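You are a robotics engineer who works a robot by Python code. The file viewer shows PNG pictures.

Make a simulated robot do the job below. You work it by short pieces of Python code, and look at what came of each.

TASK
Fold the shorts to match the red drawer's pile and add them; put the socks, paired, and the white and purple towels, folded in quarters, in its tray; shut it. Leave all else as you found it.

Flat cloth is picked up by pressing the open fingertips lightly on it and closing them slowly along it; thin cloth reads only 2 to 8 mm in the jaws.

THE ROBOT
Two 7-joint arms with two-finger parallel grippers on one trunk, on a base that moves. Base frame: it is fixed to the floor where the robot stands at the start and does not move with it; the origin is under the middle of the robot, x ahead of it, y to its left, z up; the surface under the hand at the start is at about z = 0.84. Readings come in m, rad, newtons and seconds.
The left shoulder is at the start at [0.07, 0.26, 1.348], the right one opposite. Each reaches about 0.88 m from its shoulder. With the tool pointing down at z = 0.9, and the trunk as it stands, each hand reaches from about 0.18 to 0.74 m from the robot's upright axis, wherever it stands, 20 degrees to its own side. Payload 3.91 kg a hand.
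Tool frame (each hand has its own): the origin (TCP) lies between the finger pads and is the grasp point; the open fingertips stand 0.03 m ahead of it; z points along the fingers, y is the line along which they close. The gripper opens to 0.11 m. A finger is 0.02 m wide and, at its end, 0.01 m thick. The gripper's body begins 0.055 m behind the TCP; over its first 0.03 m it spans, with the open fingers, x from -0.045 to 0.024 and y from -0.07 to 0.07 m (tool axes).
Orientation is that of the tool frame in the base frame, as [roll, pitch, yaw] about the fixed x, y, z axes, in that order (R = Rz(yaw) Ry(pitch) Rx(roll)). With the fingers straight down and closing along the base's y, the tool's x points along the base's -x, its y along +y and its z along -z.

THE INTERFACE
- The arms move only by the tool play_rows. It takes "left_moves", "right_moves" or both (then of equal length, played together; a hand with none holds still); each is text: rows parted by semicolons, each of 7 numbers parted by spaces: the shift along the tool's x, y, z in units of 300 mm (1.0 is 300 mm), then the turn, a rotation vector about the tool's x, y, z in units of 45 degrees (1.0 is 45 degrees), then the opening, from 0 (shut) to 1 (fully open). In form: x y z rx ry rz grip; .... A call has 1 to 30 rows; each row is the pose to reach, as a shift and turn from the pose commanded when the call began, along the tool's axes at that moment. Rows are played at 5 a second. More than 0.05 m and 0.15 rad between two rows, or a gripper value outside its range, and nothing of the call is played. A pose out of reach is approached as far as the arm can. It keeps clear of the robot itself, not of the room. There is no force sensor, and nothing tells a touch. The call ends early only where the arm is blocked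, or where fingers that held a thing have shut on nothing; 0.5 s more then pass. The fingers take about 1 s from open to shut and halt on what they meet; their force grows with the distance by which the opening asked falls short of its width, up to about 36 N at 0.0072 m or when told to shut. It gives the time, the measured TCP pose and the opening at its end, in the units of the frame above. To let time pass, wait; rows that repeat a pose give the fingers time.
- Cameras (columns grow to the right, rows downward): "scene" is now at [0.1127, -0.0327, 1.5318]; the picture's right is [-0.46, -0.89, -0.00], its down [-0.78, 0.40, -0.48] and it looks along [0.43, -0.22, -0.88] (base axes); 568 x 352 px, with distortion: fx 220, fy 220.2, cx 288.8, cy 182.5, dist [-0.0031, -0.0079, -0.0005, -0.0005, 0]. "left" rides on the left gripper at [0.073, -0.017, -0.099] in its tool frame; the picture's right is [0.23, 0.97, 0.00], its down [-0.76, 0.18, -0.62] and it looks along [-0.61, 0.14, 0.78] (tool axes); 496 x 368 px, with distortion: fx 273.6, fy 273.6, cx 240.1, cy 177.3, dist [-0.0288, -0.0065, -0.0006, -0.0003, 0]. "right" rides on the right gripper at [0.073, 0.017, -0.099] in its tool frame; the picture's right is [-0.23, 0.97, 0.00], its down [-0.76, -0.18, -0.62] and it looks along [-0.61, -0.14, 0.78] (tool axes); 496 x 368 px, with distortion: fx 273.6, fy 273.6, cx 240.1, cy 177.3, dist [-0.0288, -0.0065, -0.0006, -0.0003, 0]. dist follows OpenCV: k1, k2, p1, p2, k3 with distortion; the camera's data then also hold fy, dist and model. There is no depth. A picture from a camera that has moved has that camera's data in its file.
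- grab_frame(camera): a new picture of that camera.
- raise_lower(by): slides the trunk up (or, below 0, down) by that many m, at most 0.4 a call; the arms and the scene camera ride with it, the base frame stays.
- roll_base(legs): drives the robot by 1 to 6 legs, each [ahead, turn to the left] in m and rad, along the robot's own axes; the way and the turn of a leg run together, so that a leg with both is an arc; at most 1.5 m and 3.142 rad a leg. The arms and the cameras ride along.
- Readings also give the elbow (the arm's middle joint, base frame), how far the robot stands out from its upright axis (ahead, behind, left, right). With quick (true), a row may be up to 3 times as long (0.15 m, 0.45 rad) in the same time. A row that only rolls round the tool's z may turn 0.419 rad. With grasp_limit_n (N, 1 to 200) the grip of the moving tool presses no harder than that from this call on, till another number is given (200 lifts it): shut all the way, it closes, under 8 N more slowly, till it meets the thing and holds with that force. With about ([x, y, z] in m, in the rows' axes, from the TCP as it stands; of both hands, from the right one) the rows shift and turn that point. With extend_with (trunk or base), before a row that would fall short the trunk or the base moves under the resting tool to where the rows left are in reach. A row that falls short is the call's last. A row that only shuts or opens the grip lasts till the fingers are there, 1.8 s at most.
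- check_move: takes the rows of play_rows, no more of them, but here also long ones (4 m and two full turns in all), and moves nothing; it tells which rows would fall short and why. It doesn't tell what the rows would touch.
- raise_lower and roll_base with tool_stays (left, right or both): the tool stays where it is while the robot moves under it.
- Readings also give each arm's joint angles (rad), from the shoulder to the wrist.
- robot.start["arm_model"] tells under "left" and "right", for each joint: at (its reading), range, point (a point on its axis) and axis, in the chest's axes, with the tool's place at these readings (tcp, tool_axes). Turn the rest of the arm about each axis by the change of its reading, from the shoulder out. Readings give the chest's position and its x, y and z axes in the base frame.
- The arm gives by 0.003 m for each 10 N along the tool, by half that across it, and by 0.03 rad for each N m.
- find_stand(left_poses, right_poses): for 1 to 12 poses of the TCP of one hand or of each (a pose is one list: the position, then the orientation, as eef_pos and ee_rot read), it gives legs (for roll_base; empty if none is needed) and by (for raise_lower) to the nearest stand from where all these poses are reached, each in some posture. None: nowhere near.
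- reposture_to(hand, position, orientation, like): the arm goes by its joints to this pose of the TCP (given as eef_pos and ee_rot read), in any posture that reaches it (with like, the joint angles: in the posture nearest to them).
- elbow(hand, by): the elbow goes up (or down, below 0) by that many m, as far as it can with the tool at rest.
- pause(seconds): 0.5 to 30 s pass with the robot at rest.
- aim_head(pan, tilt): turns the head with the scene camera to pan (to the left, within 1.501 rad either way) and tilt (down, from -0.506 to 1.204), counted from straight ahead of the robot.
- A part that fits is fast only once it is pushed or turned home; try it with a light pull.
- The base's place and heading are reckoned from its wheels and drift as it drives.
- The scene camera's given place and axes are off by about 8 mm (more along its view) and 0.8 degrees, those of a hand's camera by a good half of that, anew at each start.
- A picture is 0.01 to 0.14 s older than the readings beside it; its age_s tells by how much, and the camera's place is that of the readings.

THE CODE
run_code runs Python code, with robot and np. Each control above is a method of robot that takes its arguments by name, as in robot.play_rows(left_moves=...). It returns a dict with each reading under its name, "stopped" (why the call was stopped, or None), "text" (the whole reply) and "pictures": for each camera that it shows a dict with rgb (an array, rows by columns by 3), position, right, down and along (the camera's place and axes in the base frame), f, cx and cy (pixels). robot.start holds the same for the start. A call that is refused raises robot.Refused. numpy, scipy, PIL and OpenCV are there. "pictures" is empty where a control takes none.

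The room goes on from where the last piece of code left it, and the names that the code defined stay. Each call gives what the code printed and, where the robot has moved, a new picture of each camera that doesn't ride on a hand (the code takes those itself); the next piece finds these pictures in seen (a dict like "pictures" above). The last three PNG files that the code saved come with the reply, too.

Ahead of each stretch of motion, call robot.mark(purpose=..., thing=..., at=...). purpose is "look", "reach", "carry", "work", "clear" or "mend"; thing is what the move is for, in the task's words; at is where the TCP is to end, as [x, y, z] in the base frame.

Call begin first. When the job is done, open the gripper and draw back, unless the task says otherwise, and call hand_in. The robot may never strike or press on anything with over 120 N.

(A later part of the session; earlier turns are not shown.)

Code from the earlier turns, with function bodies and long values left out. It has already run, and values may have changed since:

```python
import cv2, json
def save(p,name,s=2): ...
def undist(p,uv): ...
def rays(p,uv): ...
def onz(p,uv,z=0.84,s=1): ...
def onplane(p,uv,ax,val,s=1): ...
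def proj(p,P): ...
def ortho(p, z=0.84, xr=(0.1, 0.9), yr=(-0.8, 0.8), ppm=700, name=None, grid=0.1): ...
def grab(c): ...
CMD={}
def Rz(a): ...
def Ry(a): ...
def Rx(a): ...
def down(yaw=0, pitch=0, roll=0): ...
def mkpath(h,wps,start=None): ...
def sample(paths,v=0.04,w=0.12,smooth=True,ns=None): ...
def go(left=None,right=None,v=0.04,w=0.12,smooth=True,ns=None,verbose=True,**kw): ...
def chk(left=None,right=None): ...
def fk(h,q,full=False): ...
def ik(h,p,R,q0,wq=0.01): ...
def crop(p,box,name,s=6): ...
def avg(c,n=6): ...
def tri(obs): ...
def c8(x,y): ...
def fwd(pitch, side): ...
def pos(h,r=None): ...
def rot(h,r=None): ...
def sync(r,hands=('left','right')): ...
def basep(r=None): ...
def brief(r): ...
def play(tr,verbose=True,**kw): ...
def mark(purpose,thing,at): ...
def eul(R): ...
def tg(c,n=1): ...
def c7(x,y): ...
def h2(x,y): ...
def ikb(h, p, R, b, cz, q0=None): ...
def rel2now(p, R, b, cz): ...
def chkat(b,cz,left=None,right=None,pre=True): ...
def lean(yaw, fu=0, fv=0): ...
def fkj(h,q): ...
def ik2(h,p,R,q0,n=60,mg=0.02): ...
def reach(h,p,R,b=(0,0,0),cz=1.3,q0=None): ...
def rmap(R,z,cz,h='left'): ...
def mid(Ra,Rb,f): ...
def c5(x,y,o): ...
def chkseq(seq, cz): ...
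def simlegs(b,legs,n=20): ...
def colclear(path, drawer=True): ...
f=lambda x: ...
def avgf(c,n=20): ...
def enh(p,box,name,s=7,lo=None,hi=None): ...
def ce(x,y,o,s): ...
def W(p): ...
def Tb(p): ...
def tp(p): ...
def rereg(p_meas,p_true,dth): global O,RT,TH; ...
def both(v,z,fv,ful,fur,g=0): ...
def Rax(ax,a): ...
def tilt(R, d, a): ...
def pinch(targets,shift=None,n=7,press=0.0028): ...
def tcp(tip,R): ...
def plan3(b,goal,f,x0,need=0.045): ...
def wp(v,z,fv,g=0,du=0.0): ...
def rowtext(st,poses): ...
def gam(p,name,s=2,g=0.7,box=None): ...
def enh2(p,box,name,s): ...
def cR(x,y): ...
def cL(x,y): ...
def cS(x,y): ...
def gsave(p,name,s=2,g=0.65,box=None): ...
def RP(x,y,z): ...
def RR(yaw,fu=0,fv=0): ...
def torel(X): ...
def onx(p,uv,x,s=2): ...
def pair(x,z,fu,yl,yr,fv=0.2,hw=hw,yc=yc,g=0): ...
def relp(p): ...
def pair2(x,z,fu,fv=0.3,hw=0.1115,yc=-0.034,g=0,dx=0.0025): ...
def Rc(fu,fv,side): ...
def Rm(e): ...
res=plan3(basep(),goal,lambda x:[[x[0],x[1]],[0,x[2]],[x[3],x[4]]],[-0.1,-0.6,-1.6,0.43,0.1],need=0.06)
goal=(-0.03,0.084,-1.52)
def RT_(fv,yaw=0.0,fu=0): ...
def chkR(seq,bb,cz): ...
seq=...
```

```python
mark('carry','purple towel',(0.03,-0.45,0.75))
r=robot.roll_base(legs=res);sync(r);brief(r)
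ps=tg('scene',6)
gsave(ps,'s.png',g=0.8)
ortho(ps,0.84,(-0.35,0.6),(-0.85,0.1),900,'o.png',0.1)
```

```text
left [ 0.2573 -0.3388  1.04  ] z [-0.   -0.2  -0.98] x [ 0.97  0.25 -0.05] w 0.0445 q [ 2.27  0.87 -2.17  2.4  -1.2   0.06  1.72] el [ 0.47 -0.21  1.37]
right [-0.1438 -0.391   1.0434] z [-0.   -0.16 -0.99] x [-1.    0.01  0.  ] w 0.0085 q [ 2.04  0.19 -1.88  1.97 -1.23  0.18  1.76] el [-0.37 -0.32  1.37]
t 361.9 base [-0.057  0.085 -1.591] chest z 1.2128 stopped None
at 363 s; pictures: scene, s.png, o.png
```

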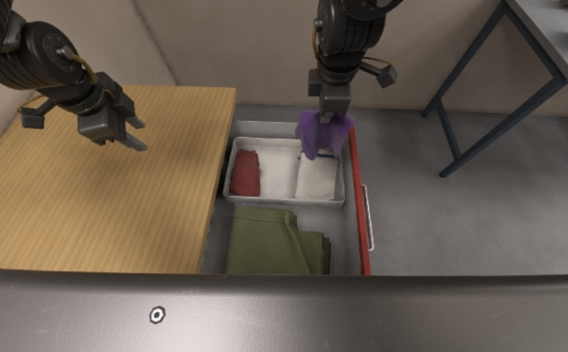

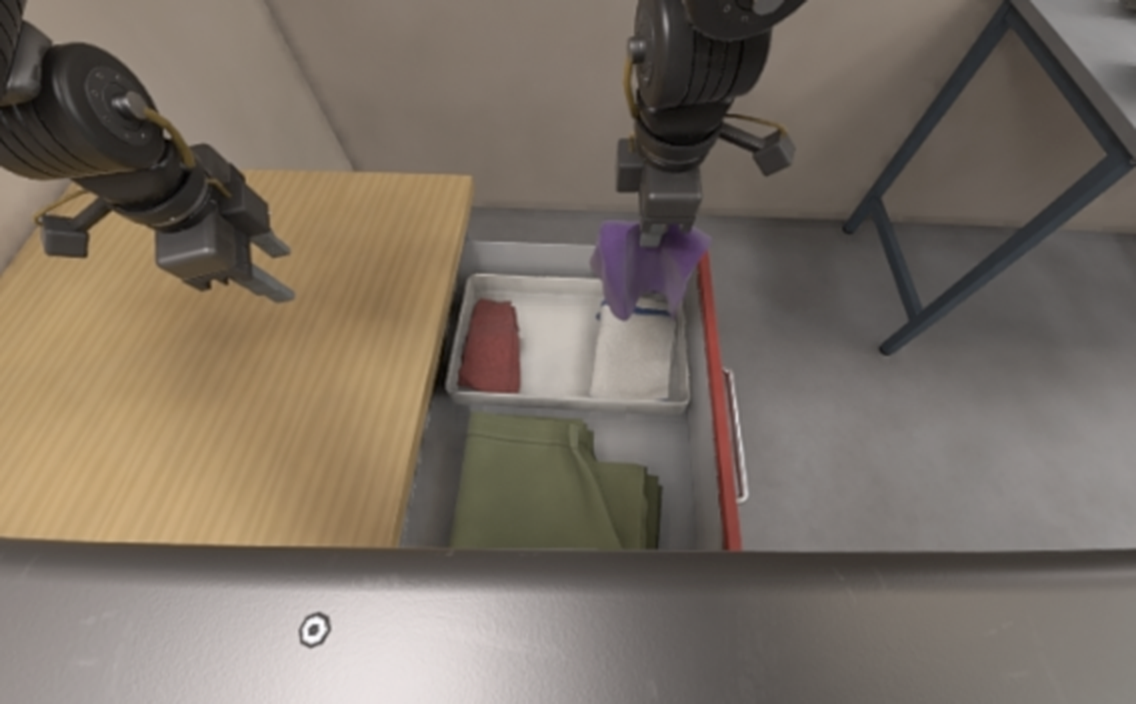

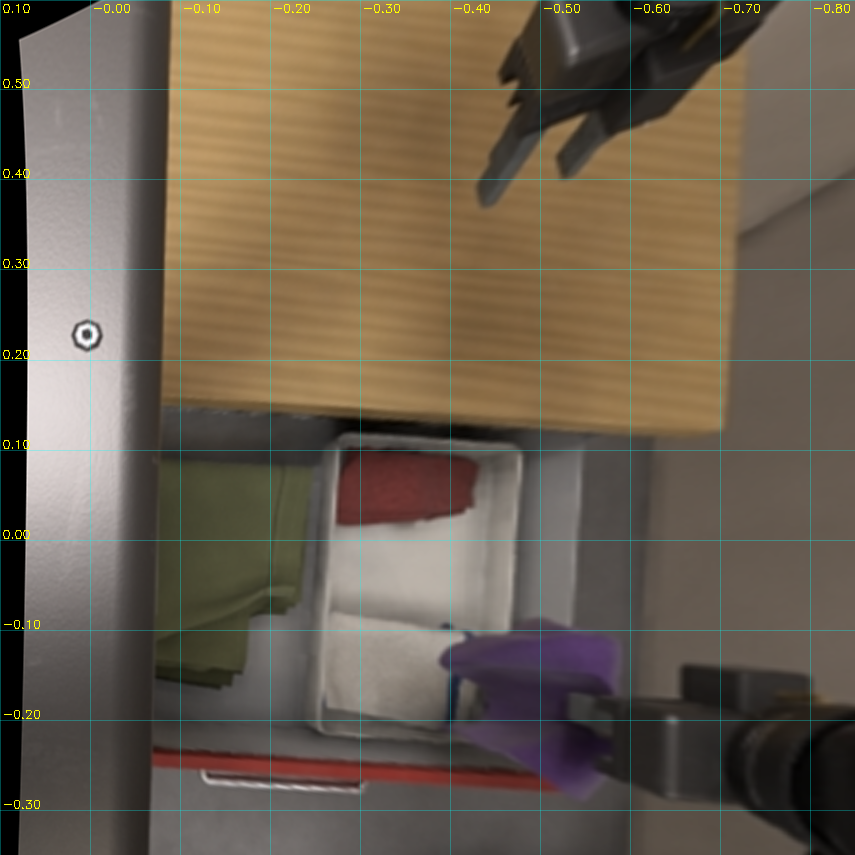

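```python
c0=onz(ps,(472.5,176),0.84,2)[0];c1=onz(ps,(391,540),0.84,2)[0];c2=onz(ps,(260,170.5),0.84,2)[0]
print(c0,c1,c2)
raw=ortho(ps,0.84,(0.05,0.25),(-0.68,-0.1),1000,None,0)
a=raw.astype(float);s_=(a[...,0]-a[...,2])
pts=[]
for c in range(10,570,20):
    col=cv2.GaussianBlur(a[:,c-5:c+5,0].mean(1)[:,None],(0,0),1.5).ravel();gcol=-np.diff(col);i=np.argmax(gcol>0.5*gcol.max());pts.append((-0.1-c/1000,0.25-i/1000))
pts=np.array(pts);k=np.polyfit(pts[:,0],pts[:,1],1);print(k,np.polyval(k,-0.7))
```

```text
[ 0.11943317 -0.70174447  0.84      ] [ 0.15904028 -0.08723232  0.84      ] [ 0.51180353 -0.72499659  0.84      ]
[0.0683908  0.16948851] 0.12161494252873571
at 363 s; pictures: none, as the robot has not moved
```

```python
conv=rereg(c0,(0.196,-0.695),-0.063);ps=conv(ps)
print(basep(),CMD['right'][0],CMD['left'][0])
ortho(ps,0.68,(-0.27,0.27),(-0.68,-0.2),1800,'o.png',0.05)
ortho(ps,0.717,(-0.32,0.27),(-0.68,-0.1),1500,'o2.png',0.05)
```

```text
[-0.02913896  0.07901485 -1.52826653] [-0.08628659 -0.4014272   1.0434    ] [ 0.31075683 -0.32413596  1.04      ]
at 363 s; pictures: o.png, o2.png
```

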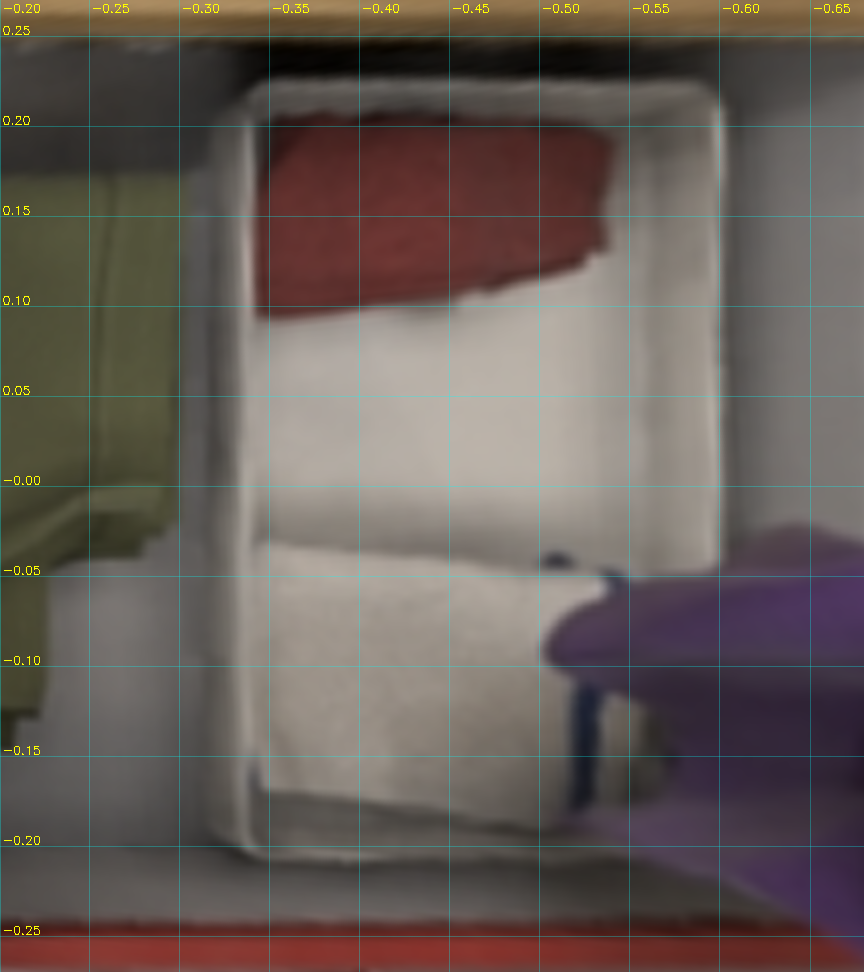

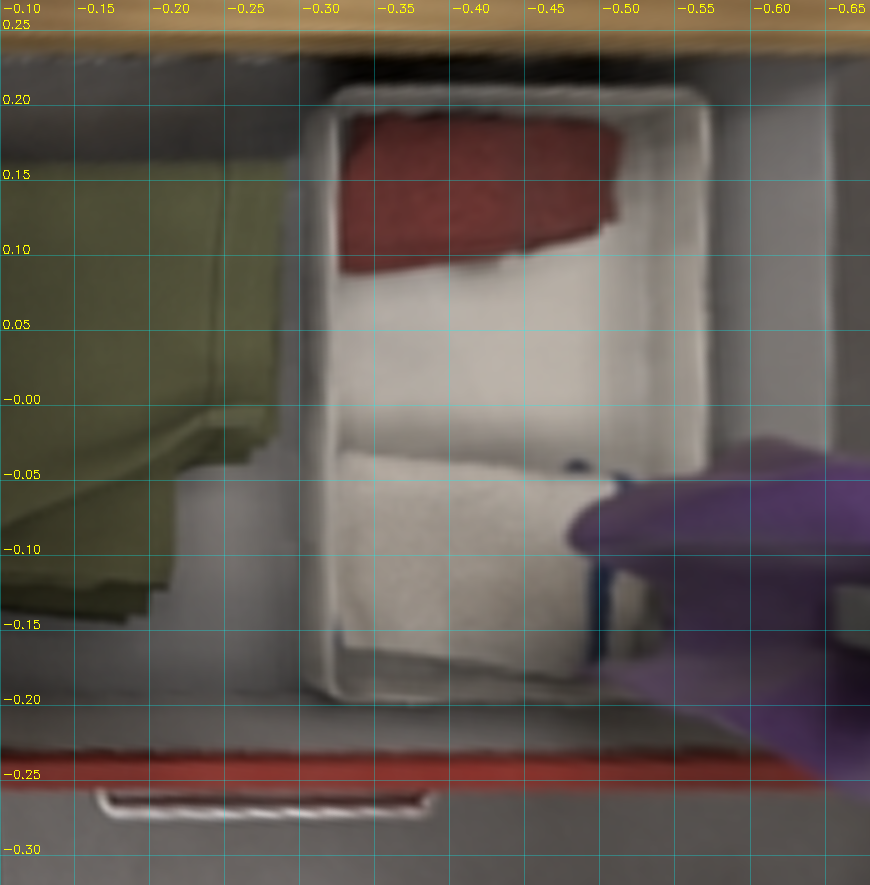

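```python
pl=tg('left',2);pr=tg('right',4)
gsave(pl,'l.png');gsave(pr,'r.png');gsave(ps,'s.png',s=12,box=(285,100,365,170))
```

```text
at 363 s; pictures: l.png, r.png, s.png
```

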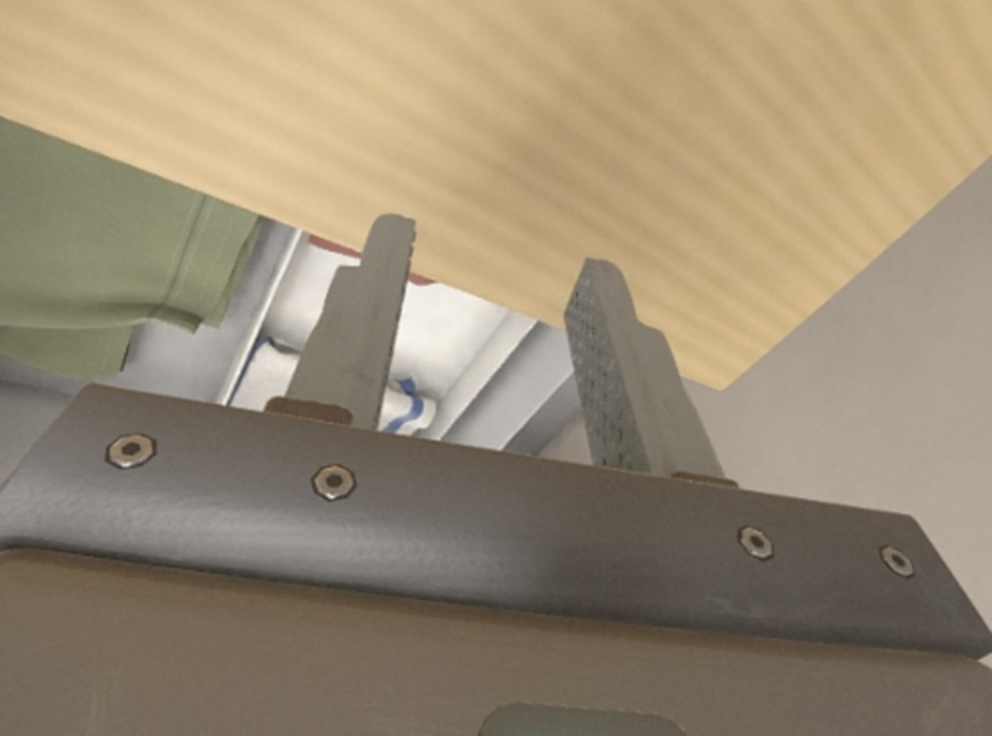

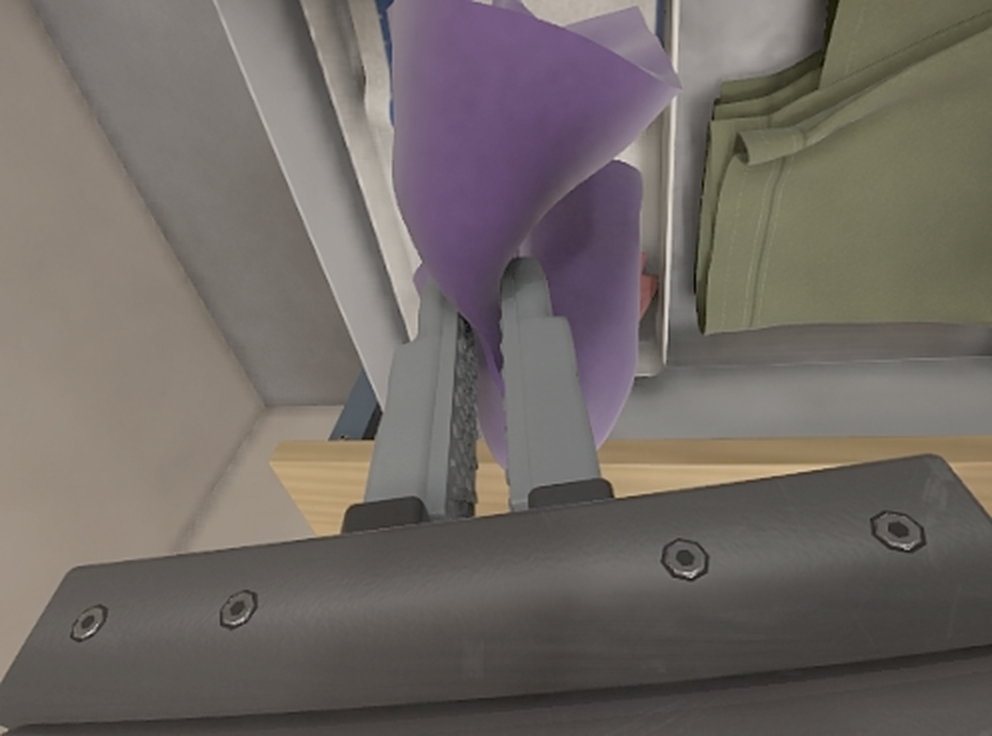

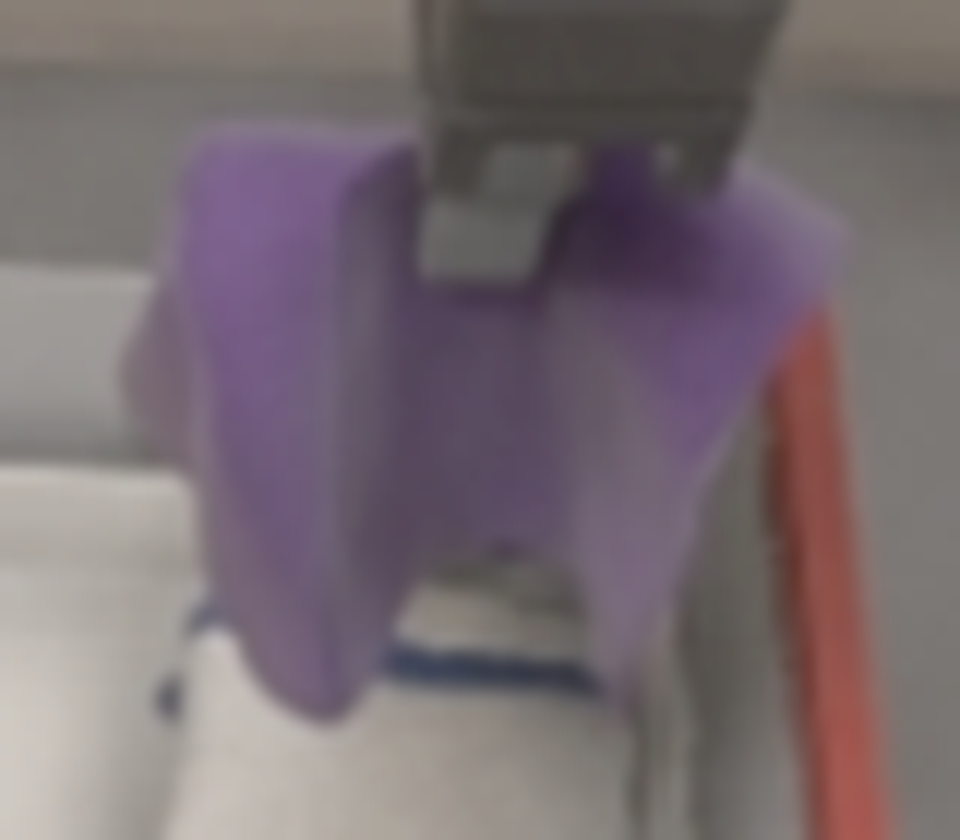

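```python
tip=CMD['right'][0]+0.03*CMD['right'][1][:,2];print(tip)
for a_,c_ in [(ce(625,715,(285,100),12),h2(637,7)),(ce(330,720,(285,100),12),h2(635,168)),(ce(850,240,(285,100),12),h2(682,88))]:
    X,e=tri([(ps,a_),(pr,c_)]);print((X-tip).round(3),e)
pl=tg('left',10)
enh(pl,(105,135,245,230),'l.png',s=8,lo=60,hi=255)
```

```text
[-0.08611833 -0.4061328   1.01377182]
[-0.046  0.049 -0.1  ] [array([-1.1, -0.6]), array([ 2.2, -5.2])]
[ 0.016  0.048 -0.109] [array([-0.6, -0.5]), array([ 1.3, -2.3])]
[-0.057  0.046  0.042] [array([-1.5, -0.9]), array([  6.9, -13.3])]
at 363 s; pictures: l.png
```

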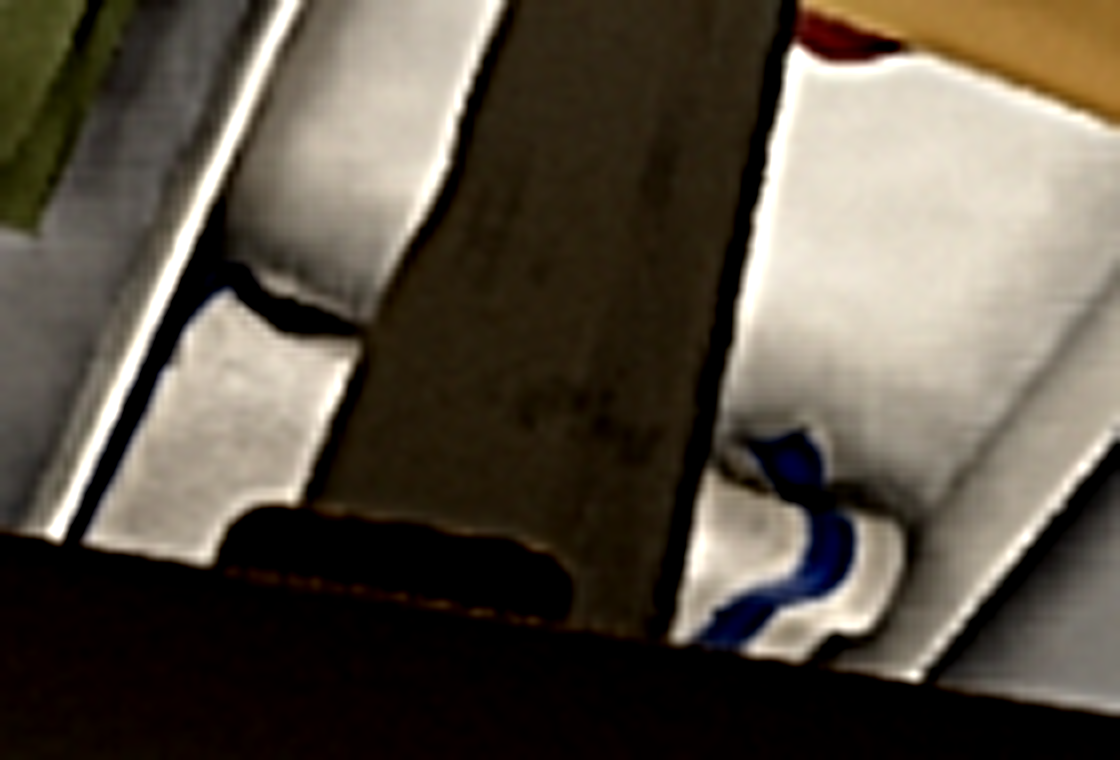

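```python
for a_,c_ in [(ce(120,380,(285,100),12),h2(413,277)),(ce(200,130,(285,100),12),h2(497,466))]:
    X,e=tri([(ps,a_),(pr,c_)]);print((X-tip).round(3),e)
print(proj(pr,tip+np.array([[0,0,-0.11],[0.06,0,-0.11],[-0.06,0,-0.11],[0.06,-0.03,-0.11],[-0.05,-0.03,-0.11],[0.06,0,0],[-0.06,0,0]]))*2)
pr=tg('right',10)
enh(pr,(170,0,360,250),'r.png',s=4,lo=15,hi=170)
ps2=tg('scene',16);enh(ps2,(285,100,365,170),'s.png',s=12,lo=15,hi=130)
```

```text
[ 0.067 -0.066 -0.126] [array([-1. , -2.1]), array([ 3.9, -4.6])]
[0.051 0.001 0.019] [array([-0.4, -1.5]), array([ 3.7, -4. ])]
[[520.34400514 139.21716382]
 [536.96526978 262.37036433]
 [497.37607664 -27.56345017]
 [477.40178677 267.13148431]
 [424.57550942  18.75957933]
 [512.99797725 430.50019547]
 [428.70402711  30.41485409]]
at 363 s; pictures: r.png, s.png
```

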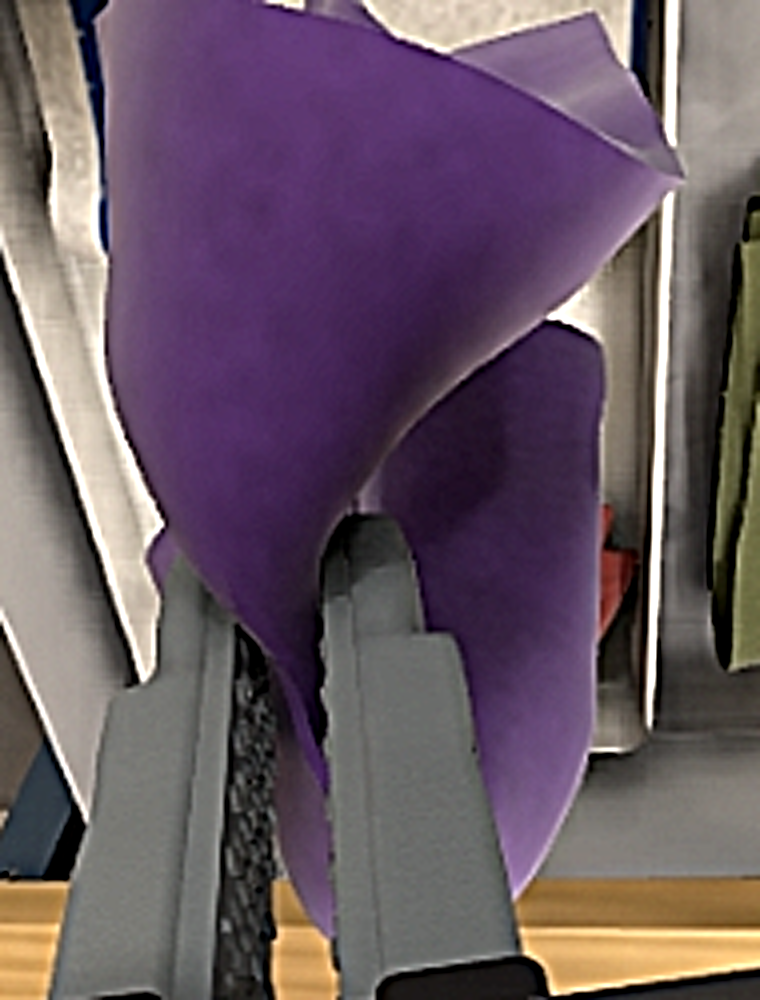

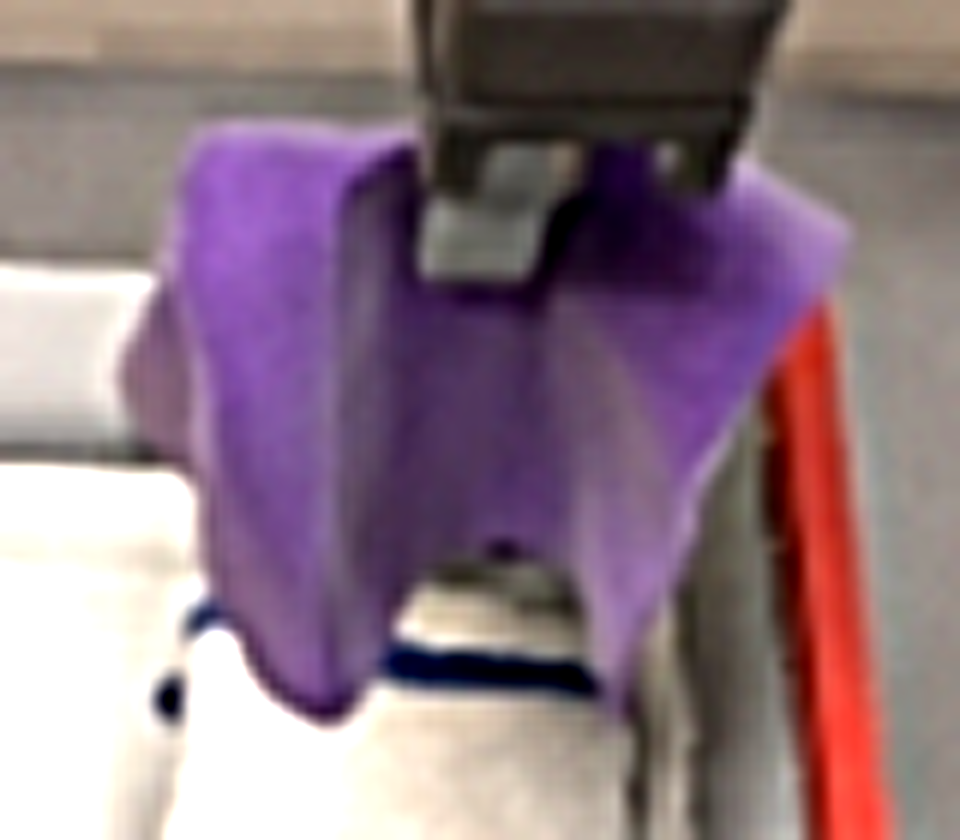

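```python
def TP(v,z,fv,u=0.033,g=0,yaw=0.0):
    R_=lean(yaw,0,fv);return (tcp((u,v,z),R_),R_,g)
path=[TP(-0.30,0.93,-0.12),TP(-0.235,0.86,-0.05),TP(-0.245,0.835,-0.05),TP(-0.30,0.825,0.0),TP(-0.36,0.79,0.1),TP(-0.42,0.745,0.22),TP(-0.46,0.71,0.3),TP(-0.472,0.697,0.3)]
r=chk(None,path)
for cz in (1.25,1.15,1.1):
    print(cz,chkR([(p_,R_) for p_,R_,g_ in path],basep(),cz))
```

```text
right hand would fall short: row 7, 8 (row 7: joint 2, 3 at its end (1 is at the shoulder); short by 0.027 m and 0.035 rad; the last pose is in reach with the trunk moved by -0.2 m; with extend_with the robot looks for a place from which the rows are in reach)
1.25 right hand would fall short: row 7, 8 (row 7: joint 2, 3 at its end (1 is at the shoulder); short by 0.041 m and 0.052 rad; the last pose is in reach with the trunk moved by -0.2 m; with extend_with the robot looks for a place from which the rows are in reach)
1.15 right hand would fall short: row 7, 8 (row 7: joint 2, 3 at its end (1 is at the shoulder); short by 0.008 m and 0.017 rad; another posture of the arm reaches the last pose; with extend_with the robot looks for a place from which the rows are in reach)
1.1 right hand would fall short: row 8 (row 8: joint 2, 3 at its end (1 is at the shoulder); short by 0.01 m and 0.0 rad; the last pose is in reach with the trunk moved by -0.05 m; with extend_with the robot looks for a place from which the rows are in reach)
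at 363 s; pictures: scene
```

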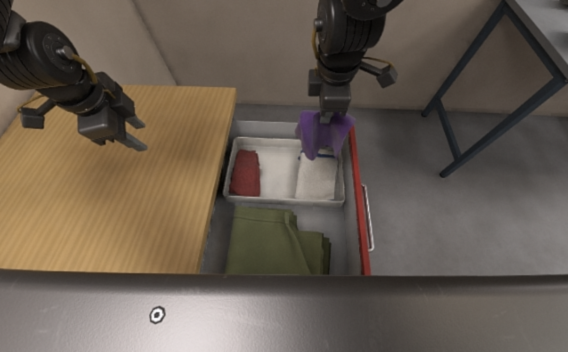

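```python
b0=basep()
for dth in (0.15,0.25):
    bb=b0+[0,0,dth]
    print(dth,colclear(np.array([bb])))
    for cz in (1.21,1.15):
        print('  ',cz,chkR([(p_,R_) for p_,R_,g_ in path],bb,cz)[:200])
print(colclear(np.array([b0])))
```

```text
0.15 [0.072 0.128 0.44 ]
   1.21 every row is in reach
   1.15 every row is in reach
0.25 [0.06  0.136 0.44 ]
   1.21 every row is in reach
   1.15 every row is in reach
[0.089 0.117 0.44 ]
at 363 s; pictures: scene
```

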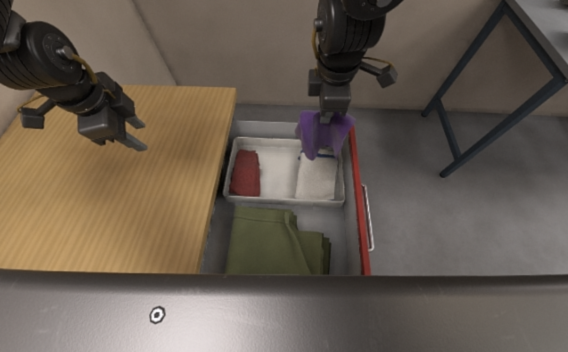

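```python
mark('carry','purple towel',path[-1][0])
r=robot.roll_base(legs=[[0.0,0.2]]);sync(r);brief(r)
ps=tg('scene',6)
gsave(ps,'s.png',g=0.8)
ortho(ps,0.84,(-0.1,0.6),(-0.85,-0.05),1100,'o.png',0.1)
ortho(ps,0.717,(-0.32,0.27),(-0.68,-0.1),1500,'o2.png',0.05)
```

```text
left [ 0.3845 -0.2482  1.04  ] z [ 0.05 -0.19 -0.98] x [ 0.87  0.49 -0.05] w 0.0445 q [ 2.27  0.87 -2.17  2.4  -1.2   0.06  1.72] el [ 0.55 -0.06  1.37]
right [ 0.0111 -0.4043  1.0426] z [ 0.04 -0.15 -0.99] x [-0.97 -0.25  0.  ] w 0.0085 q [ 2.04  0.19 -1.88  1.97 -1.23  0.19  1.76] el [-0.22 -0.39  1.37]
t 364.7 base [-0.033  0.081 -1.323] chest z 1.2127 stopped None
at 367 s; pictures: scene, s.png, o.png, o2.png
```

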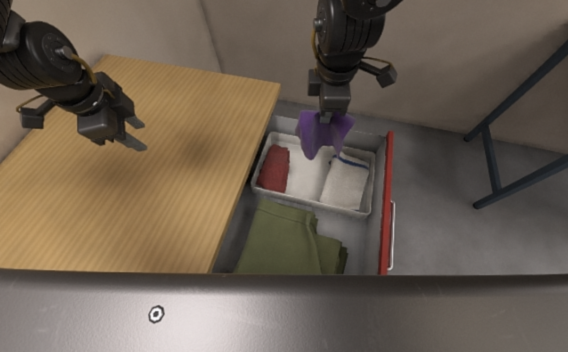

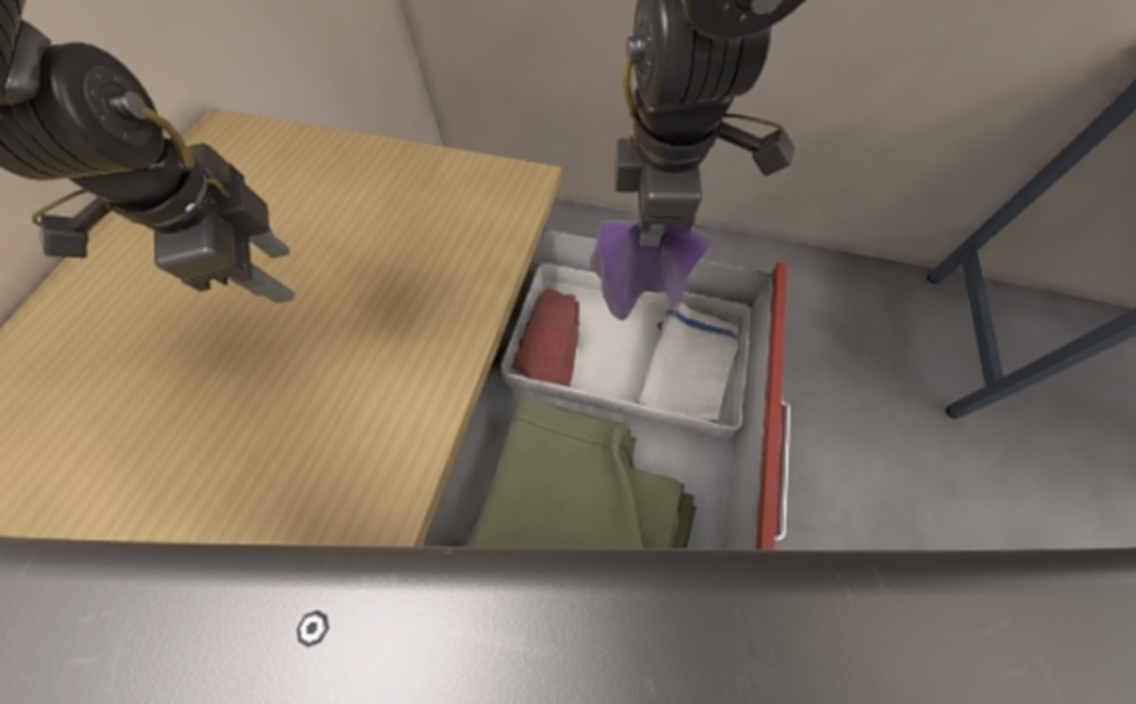

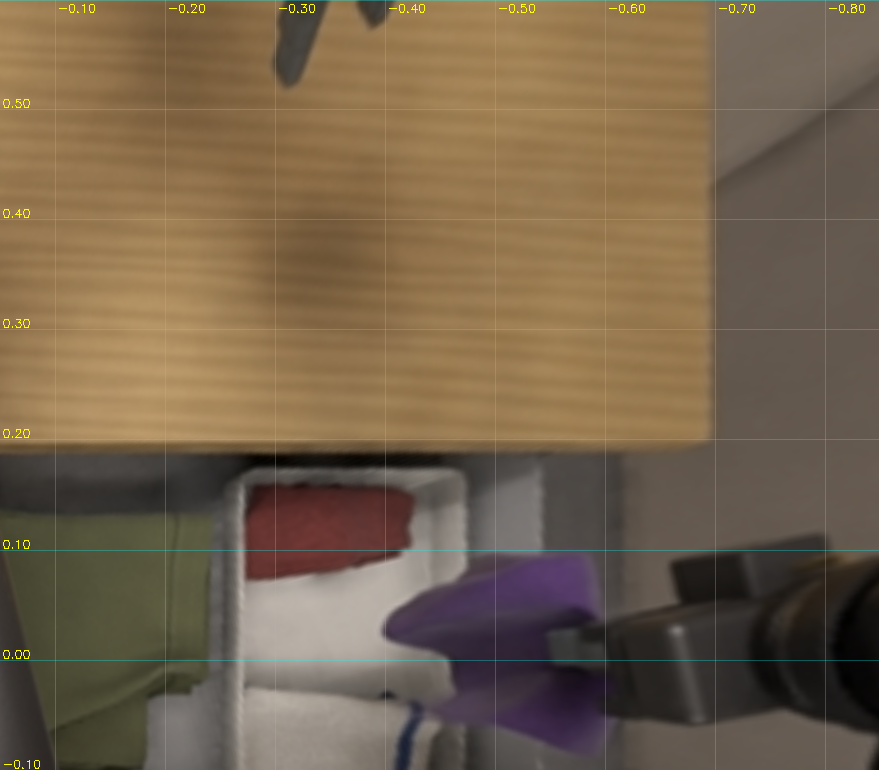

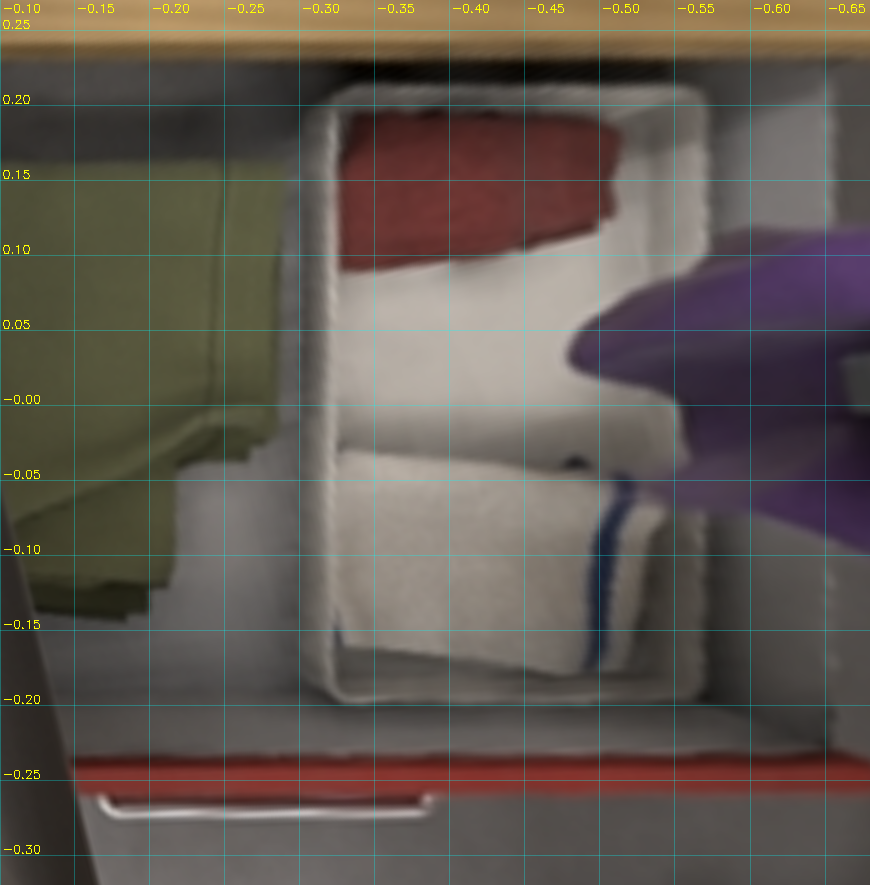

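```python
path=[TP(-0.29,0.92,-0.13),TP(-0.24,0.86,-0.1),TP(-0.245,0.835,-0.1),TP(-0.30,0.825,-0.05),TP(-0.36,0.79,0.1),TP(-0.42,0.745,0.22),TP(-0.46,0.71,0.3),TP(-0.472,0.697,0.3)]
r=chk(None,path)
if 'every row' in r['text']:
    go(right=path[:4],v=[0.032,0.025,0.014,0.016],w=0.1)
    ps=tg('scene',6);pl=tg('left',4);pr=tg('right',4)
    gsave(ps,'s.png',s=6,box=(230,110,400,260));gsave(pl,'l.png',g=0.9);gsave(pr,'r.png')
```

```text
every row is in reach
left [ 0.3855 -0.2475  1.0395] z [ 0.05 -0.19 -0.98] x [ 0.87  0.49 -0.05] w 0.0445 q [ 2.26  0.87 -2.17  2.4  -1.2   0.06  1.72] el [ 0.55 -0.06  1.37]
right [ 0.0338 -0.2978  0.8548] z [-0.   -0.05 -1.  ] x [-1.  0.  0.] w 0.0085 q [ 1.65 -0.04 -2.04  2.   -1.14 -0.16  2.25] el [-0.13 -0.41  1.23]
t 370.1 base [-0.033  0.081 -1.323] chest z 1.2131 stopped None
at 371 s; pictures: scene, s.png, l.png, r.png
```

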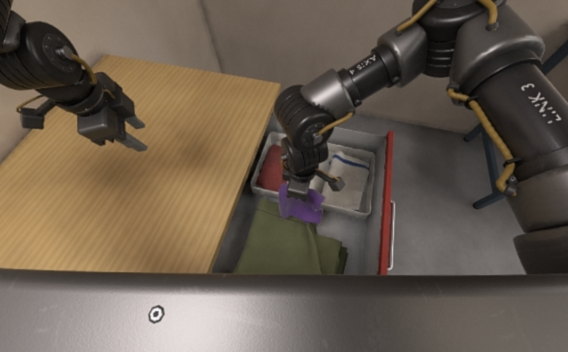

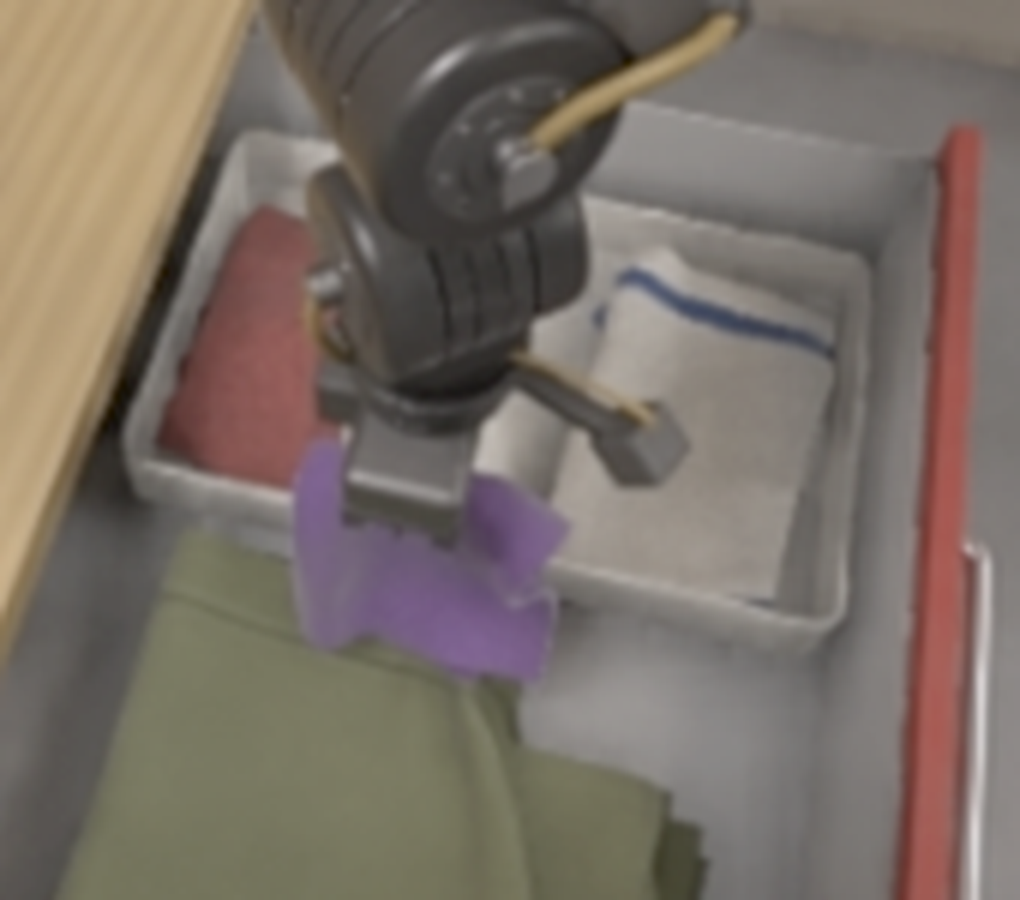

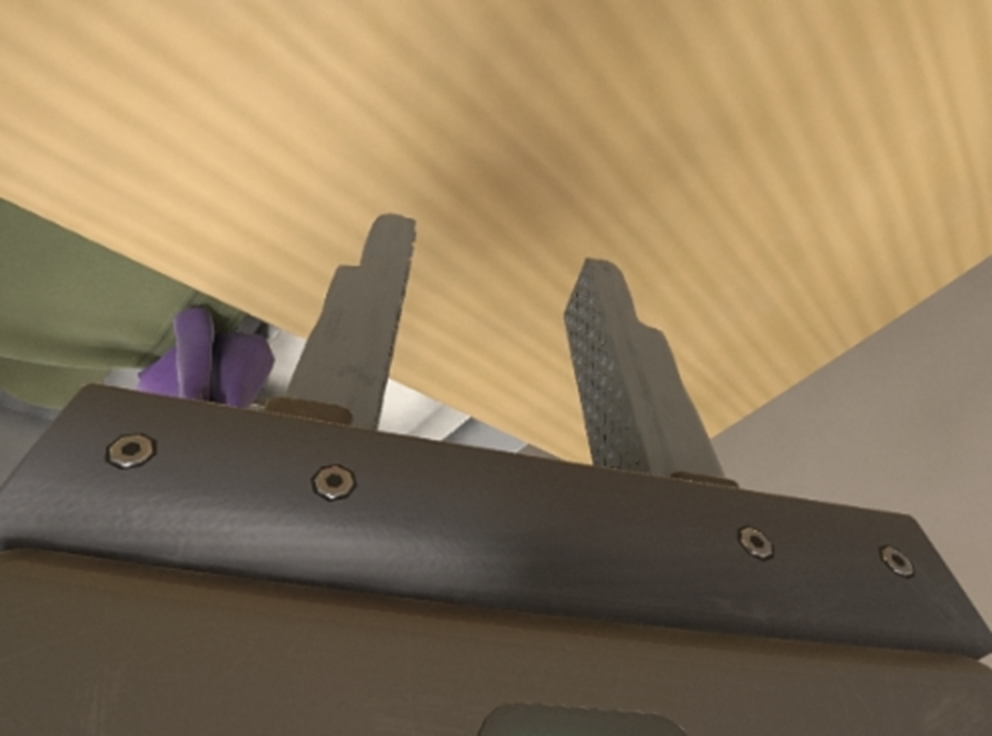

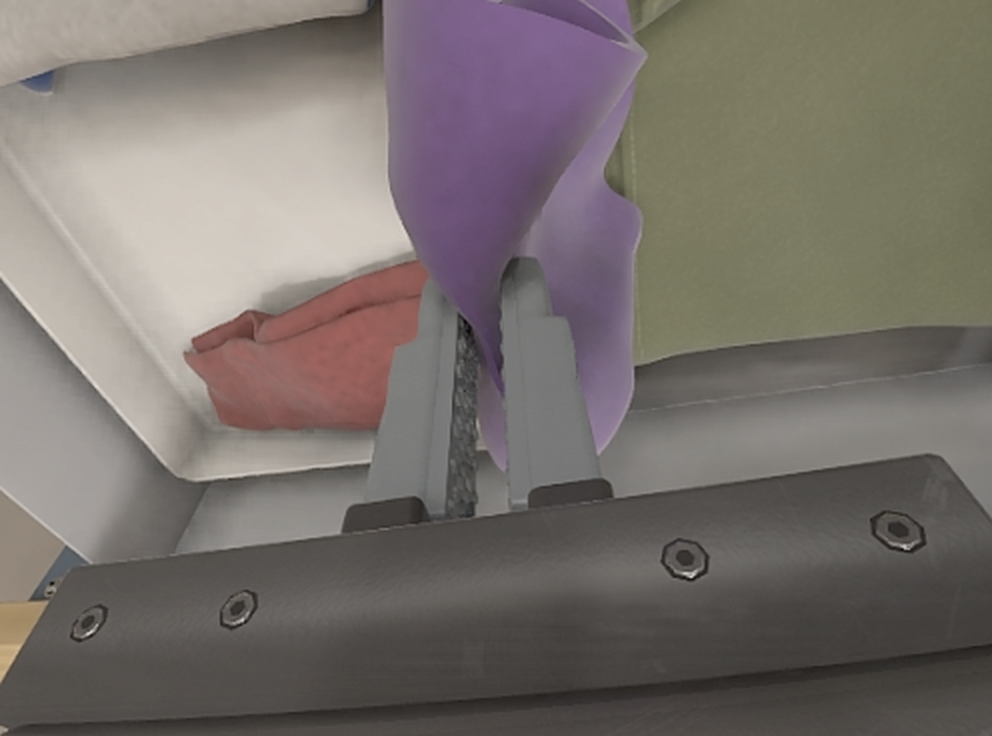

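```python
go(right=path[4:6],v=0.016,w=0.1)
ps=tg('scene',6);pl=tg('left',4);pr=tg('right',4)
gsave(ps,'s.png',s=6,box=(230,110,400,260));gsave(pl,'l.png',g=0.9,s=6,box=(70,130,240,230));gsave(pr,'r.png')
```

```text
left [ 0.3855 -0.2472  1.0399] z [ 0.05 -0.19 -0.98] x [ 0.87  0.49 -0.05] w 0.0445 q [ 2.26  0.87 -2.17  2.4  -1.2   0.06  1.72] el [ 0.55 -0.06  1.37]
right [ 0.034  -0.4263  0.7753] z [-0.    0.21 -0.98] x [-1.  0.  0.] w 0.0085 q [ 1.48  0.02 -2.15  1.25 -1.    0.3   1.53] el [-0.16 -0.41  1.16]
t 373.2 base [-0.033  0.081 -1.323] chest z 1.2131 stopped None
at 373 s; pictures: scene, s.png, l.png, r.png
```

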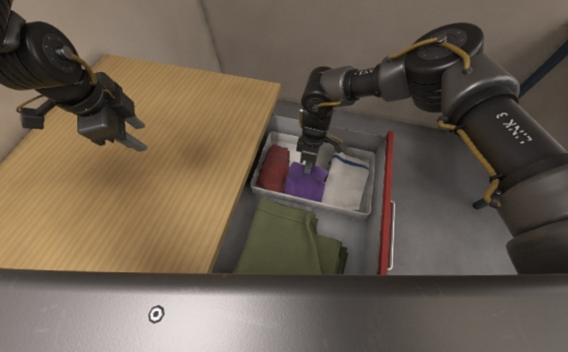

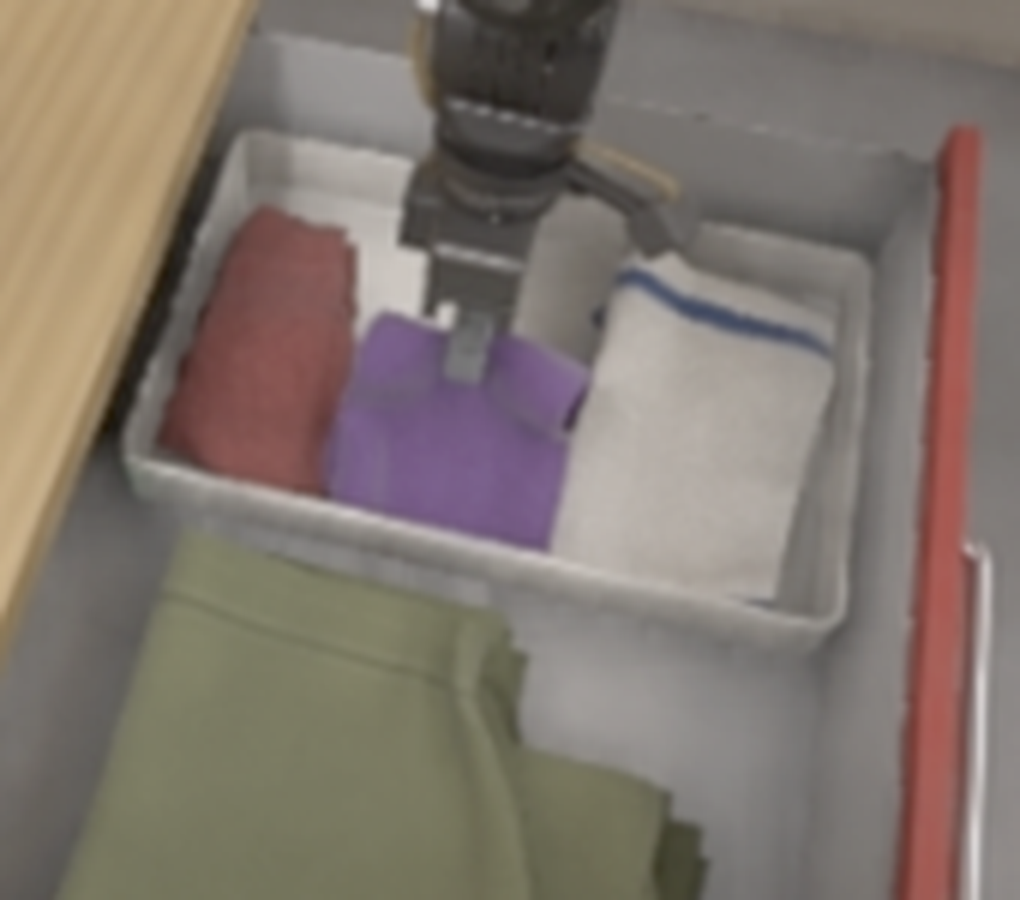

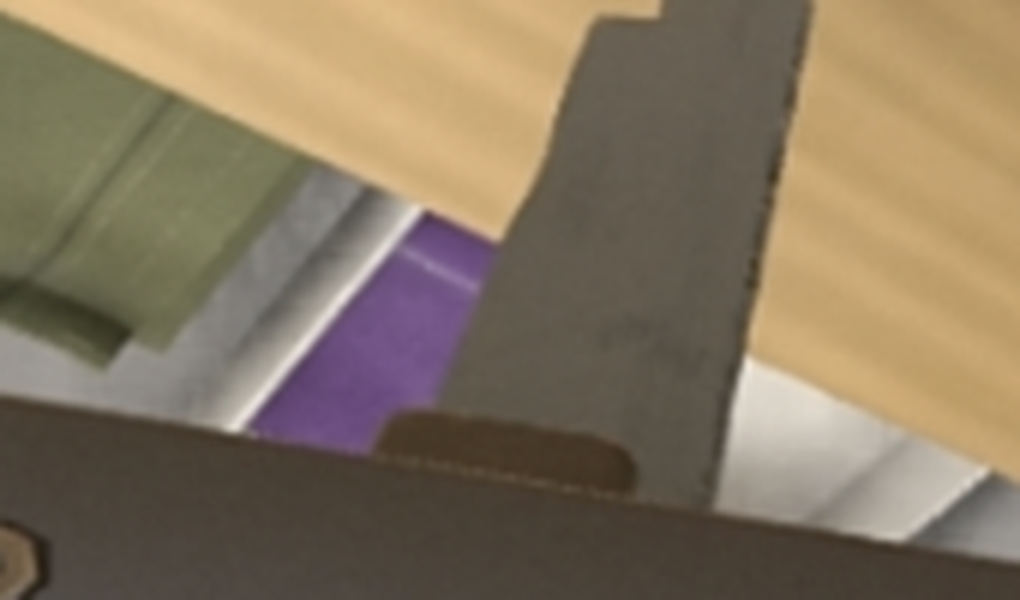

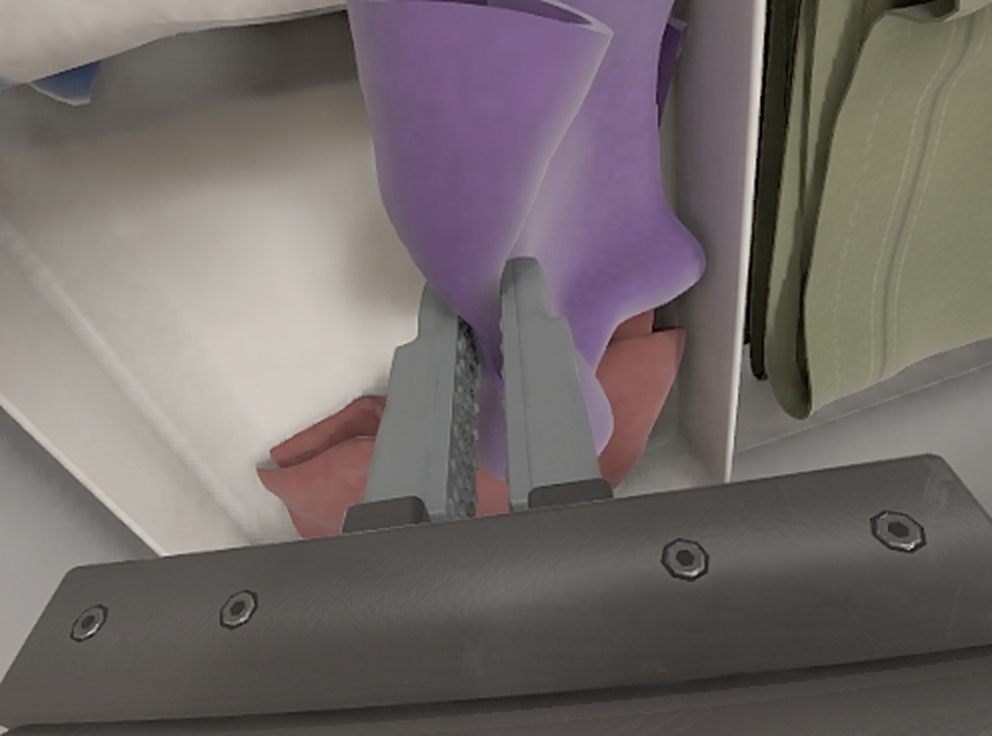

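```python
rest=[TP(-0.458,0.712,0.28,u=0.04),TP(-0.474,0.696,0.28,u=0.041)]
r=chk(None,rest)
if 'every row' in r['text']:
    go(right=rest,v=[0.015,0.008],w=0.1)
    ps=tg('scene',6);pl=tg('left',4);pr=tg('right',4)
    gsave(ps,'s.png',s=6,box=(230,110,400,260));gsave(pl,'l.png',g=0.9,s=6,box=(70,130,240,230));gsave(pr,'r.png')
```

```text
every row is in reach
left [ 0.3859 -0.2474  1.0396] z [ 0.05 -0.19 -0.98] x [ 0.87  0.49 -0.05] w 0.0445 q [ 2.26  0.87 -2.17  2.4  -1.2   0.06  1.72] el [ 0.55 -0.06  1.37]
right [ 0.0422 -0.4821  0.7253] z [-0.01  0.27 -0.96] x [-1. -0.  0.] w 0.0085 q [ 1.32 -0.2  -2.42  0.6  -0.95  0.72  1.27] el [-0.09 -0.37  1.1 ]
t 374.9 base [-0.033  0.081 -1.323] chest z 1.2131 stopped None
at 375 s; pictures: scene, s.png, l.png, r.png
```

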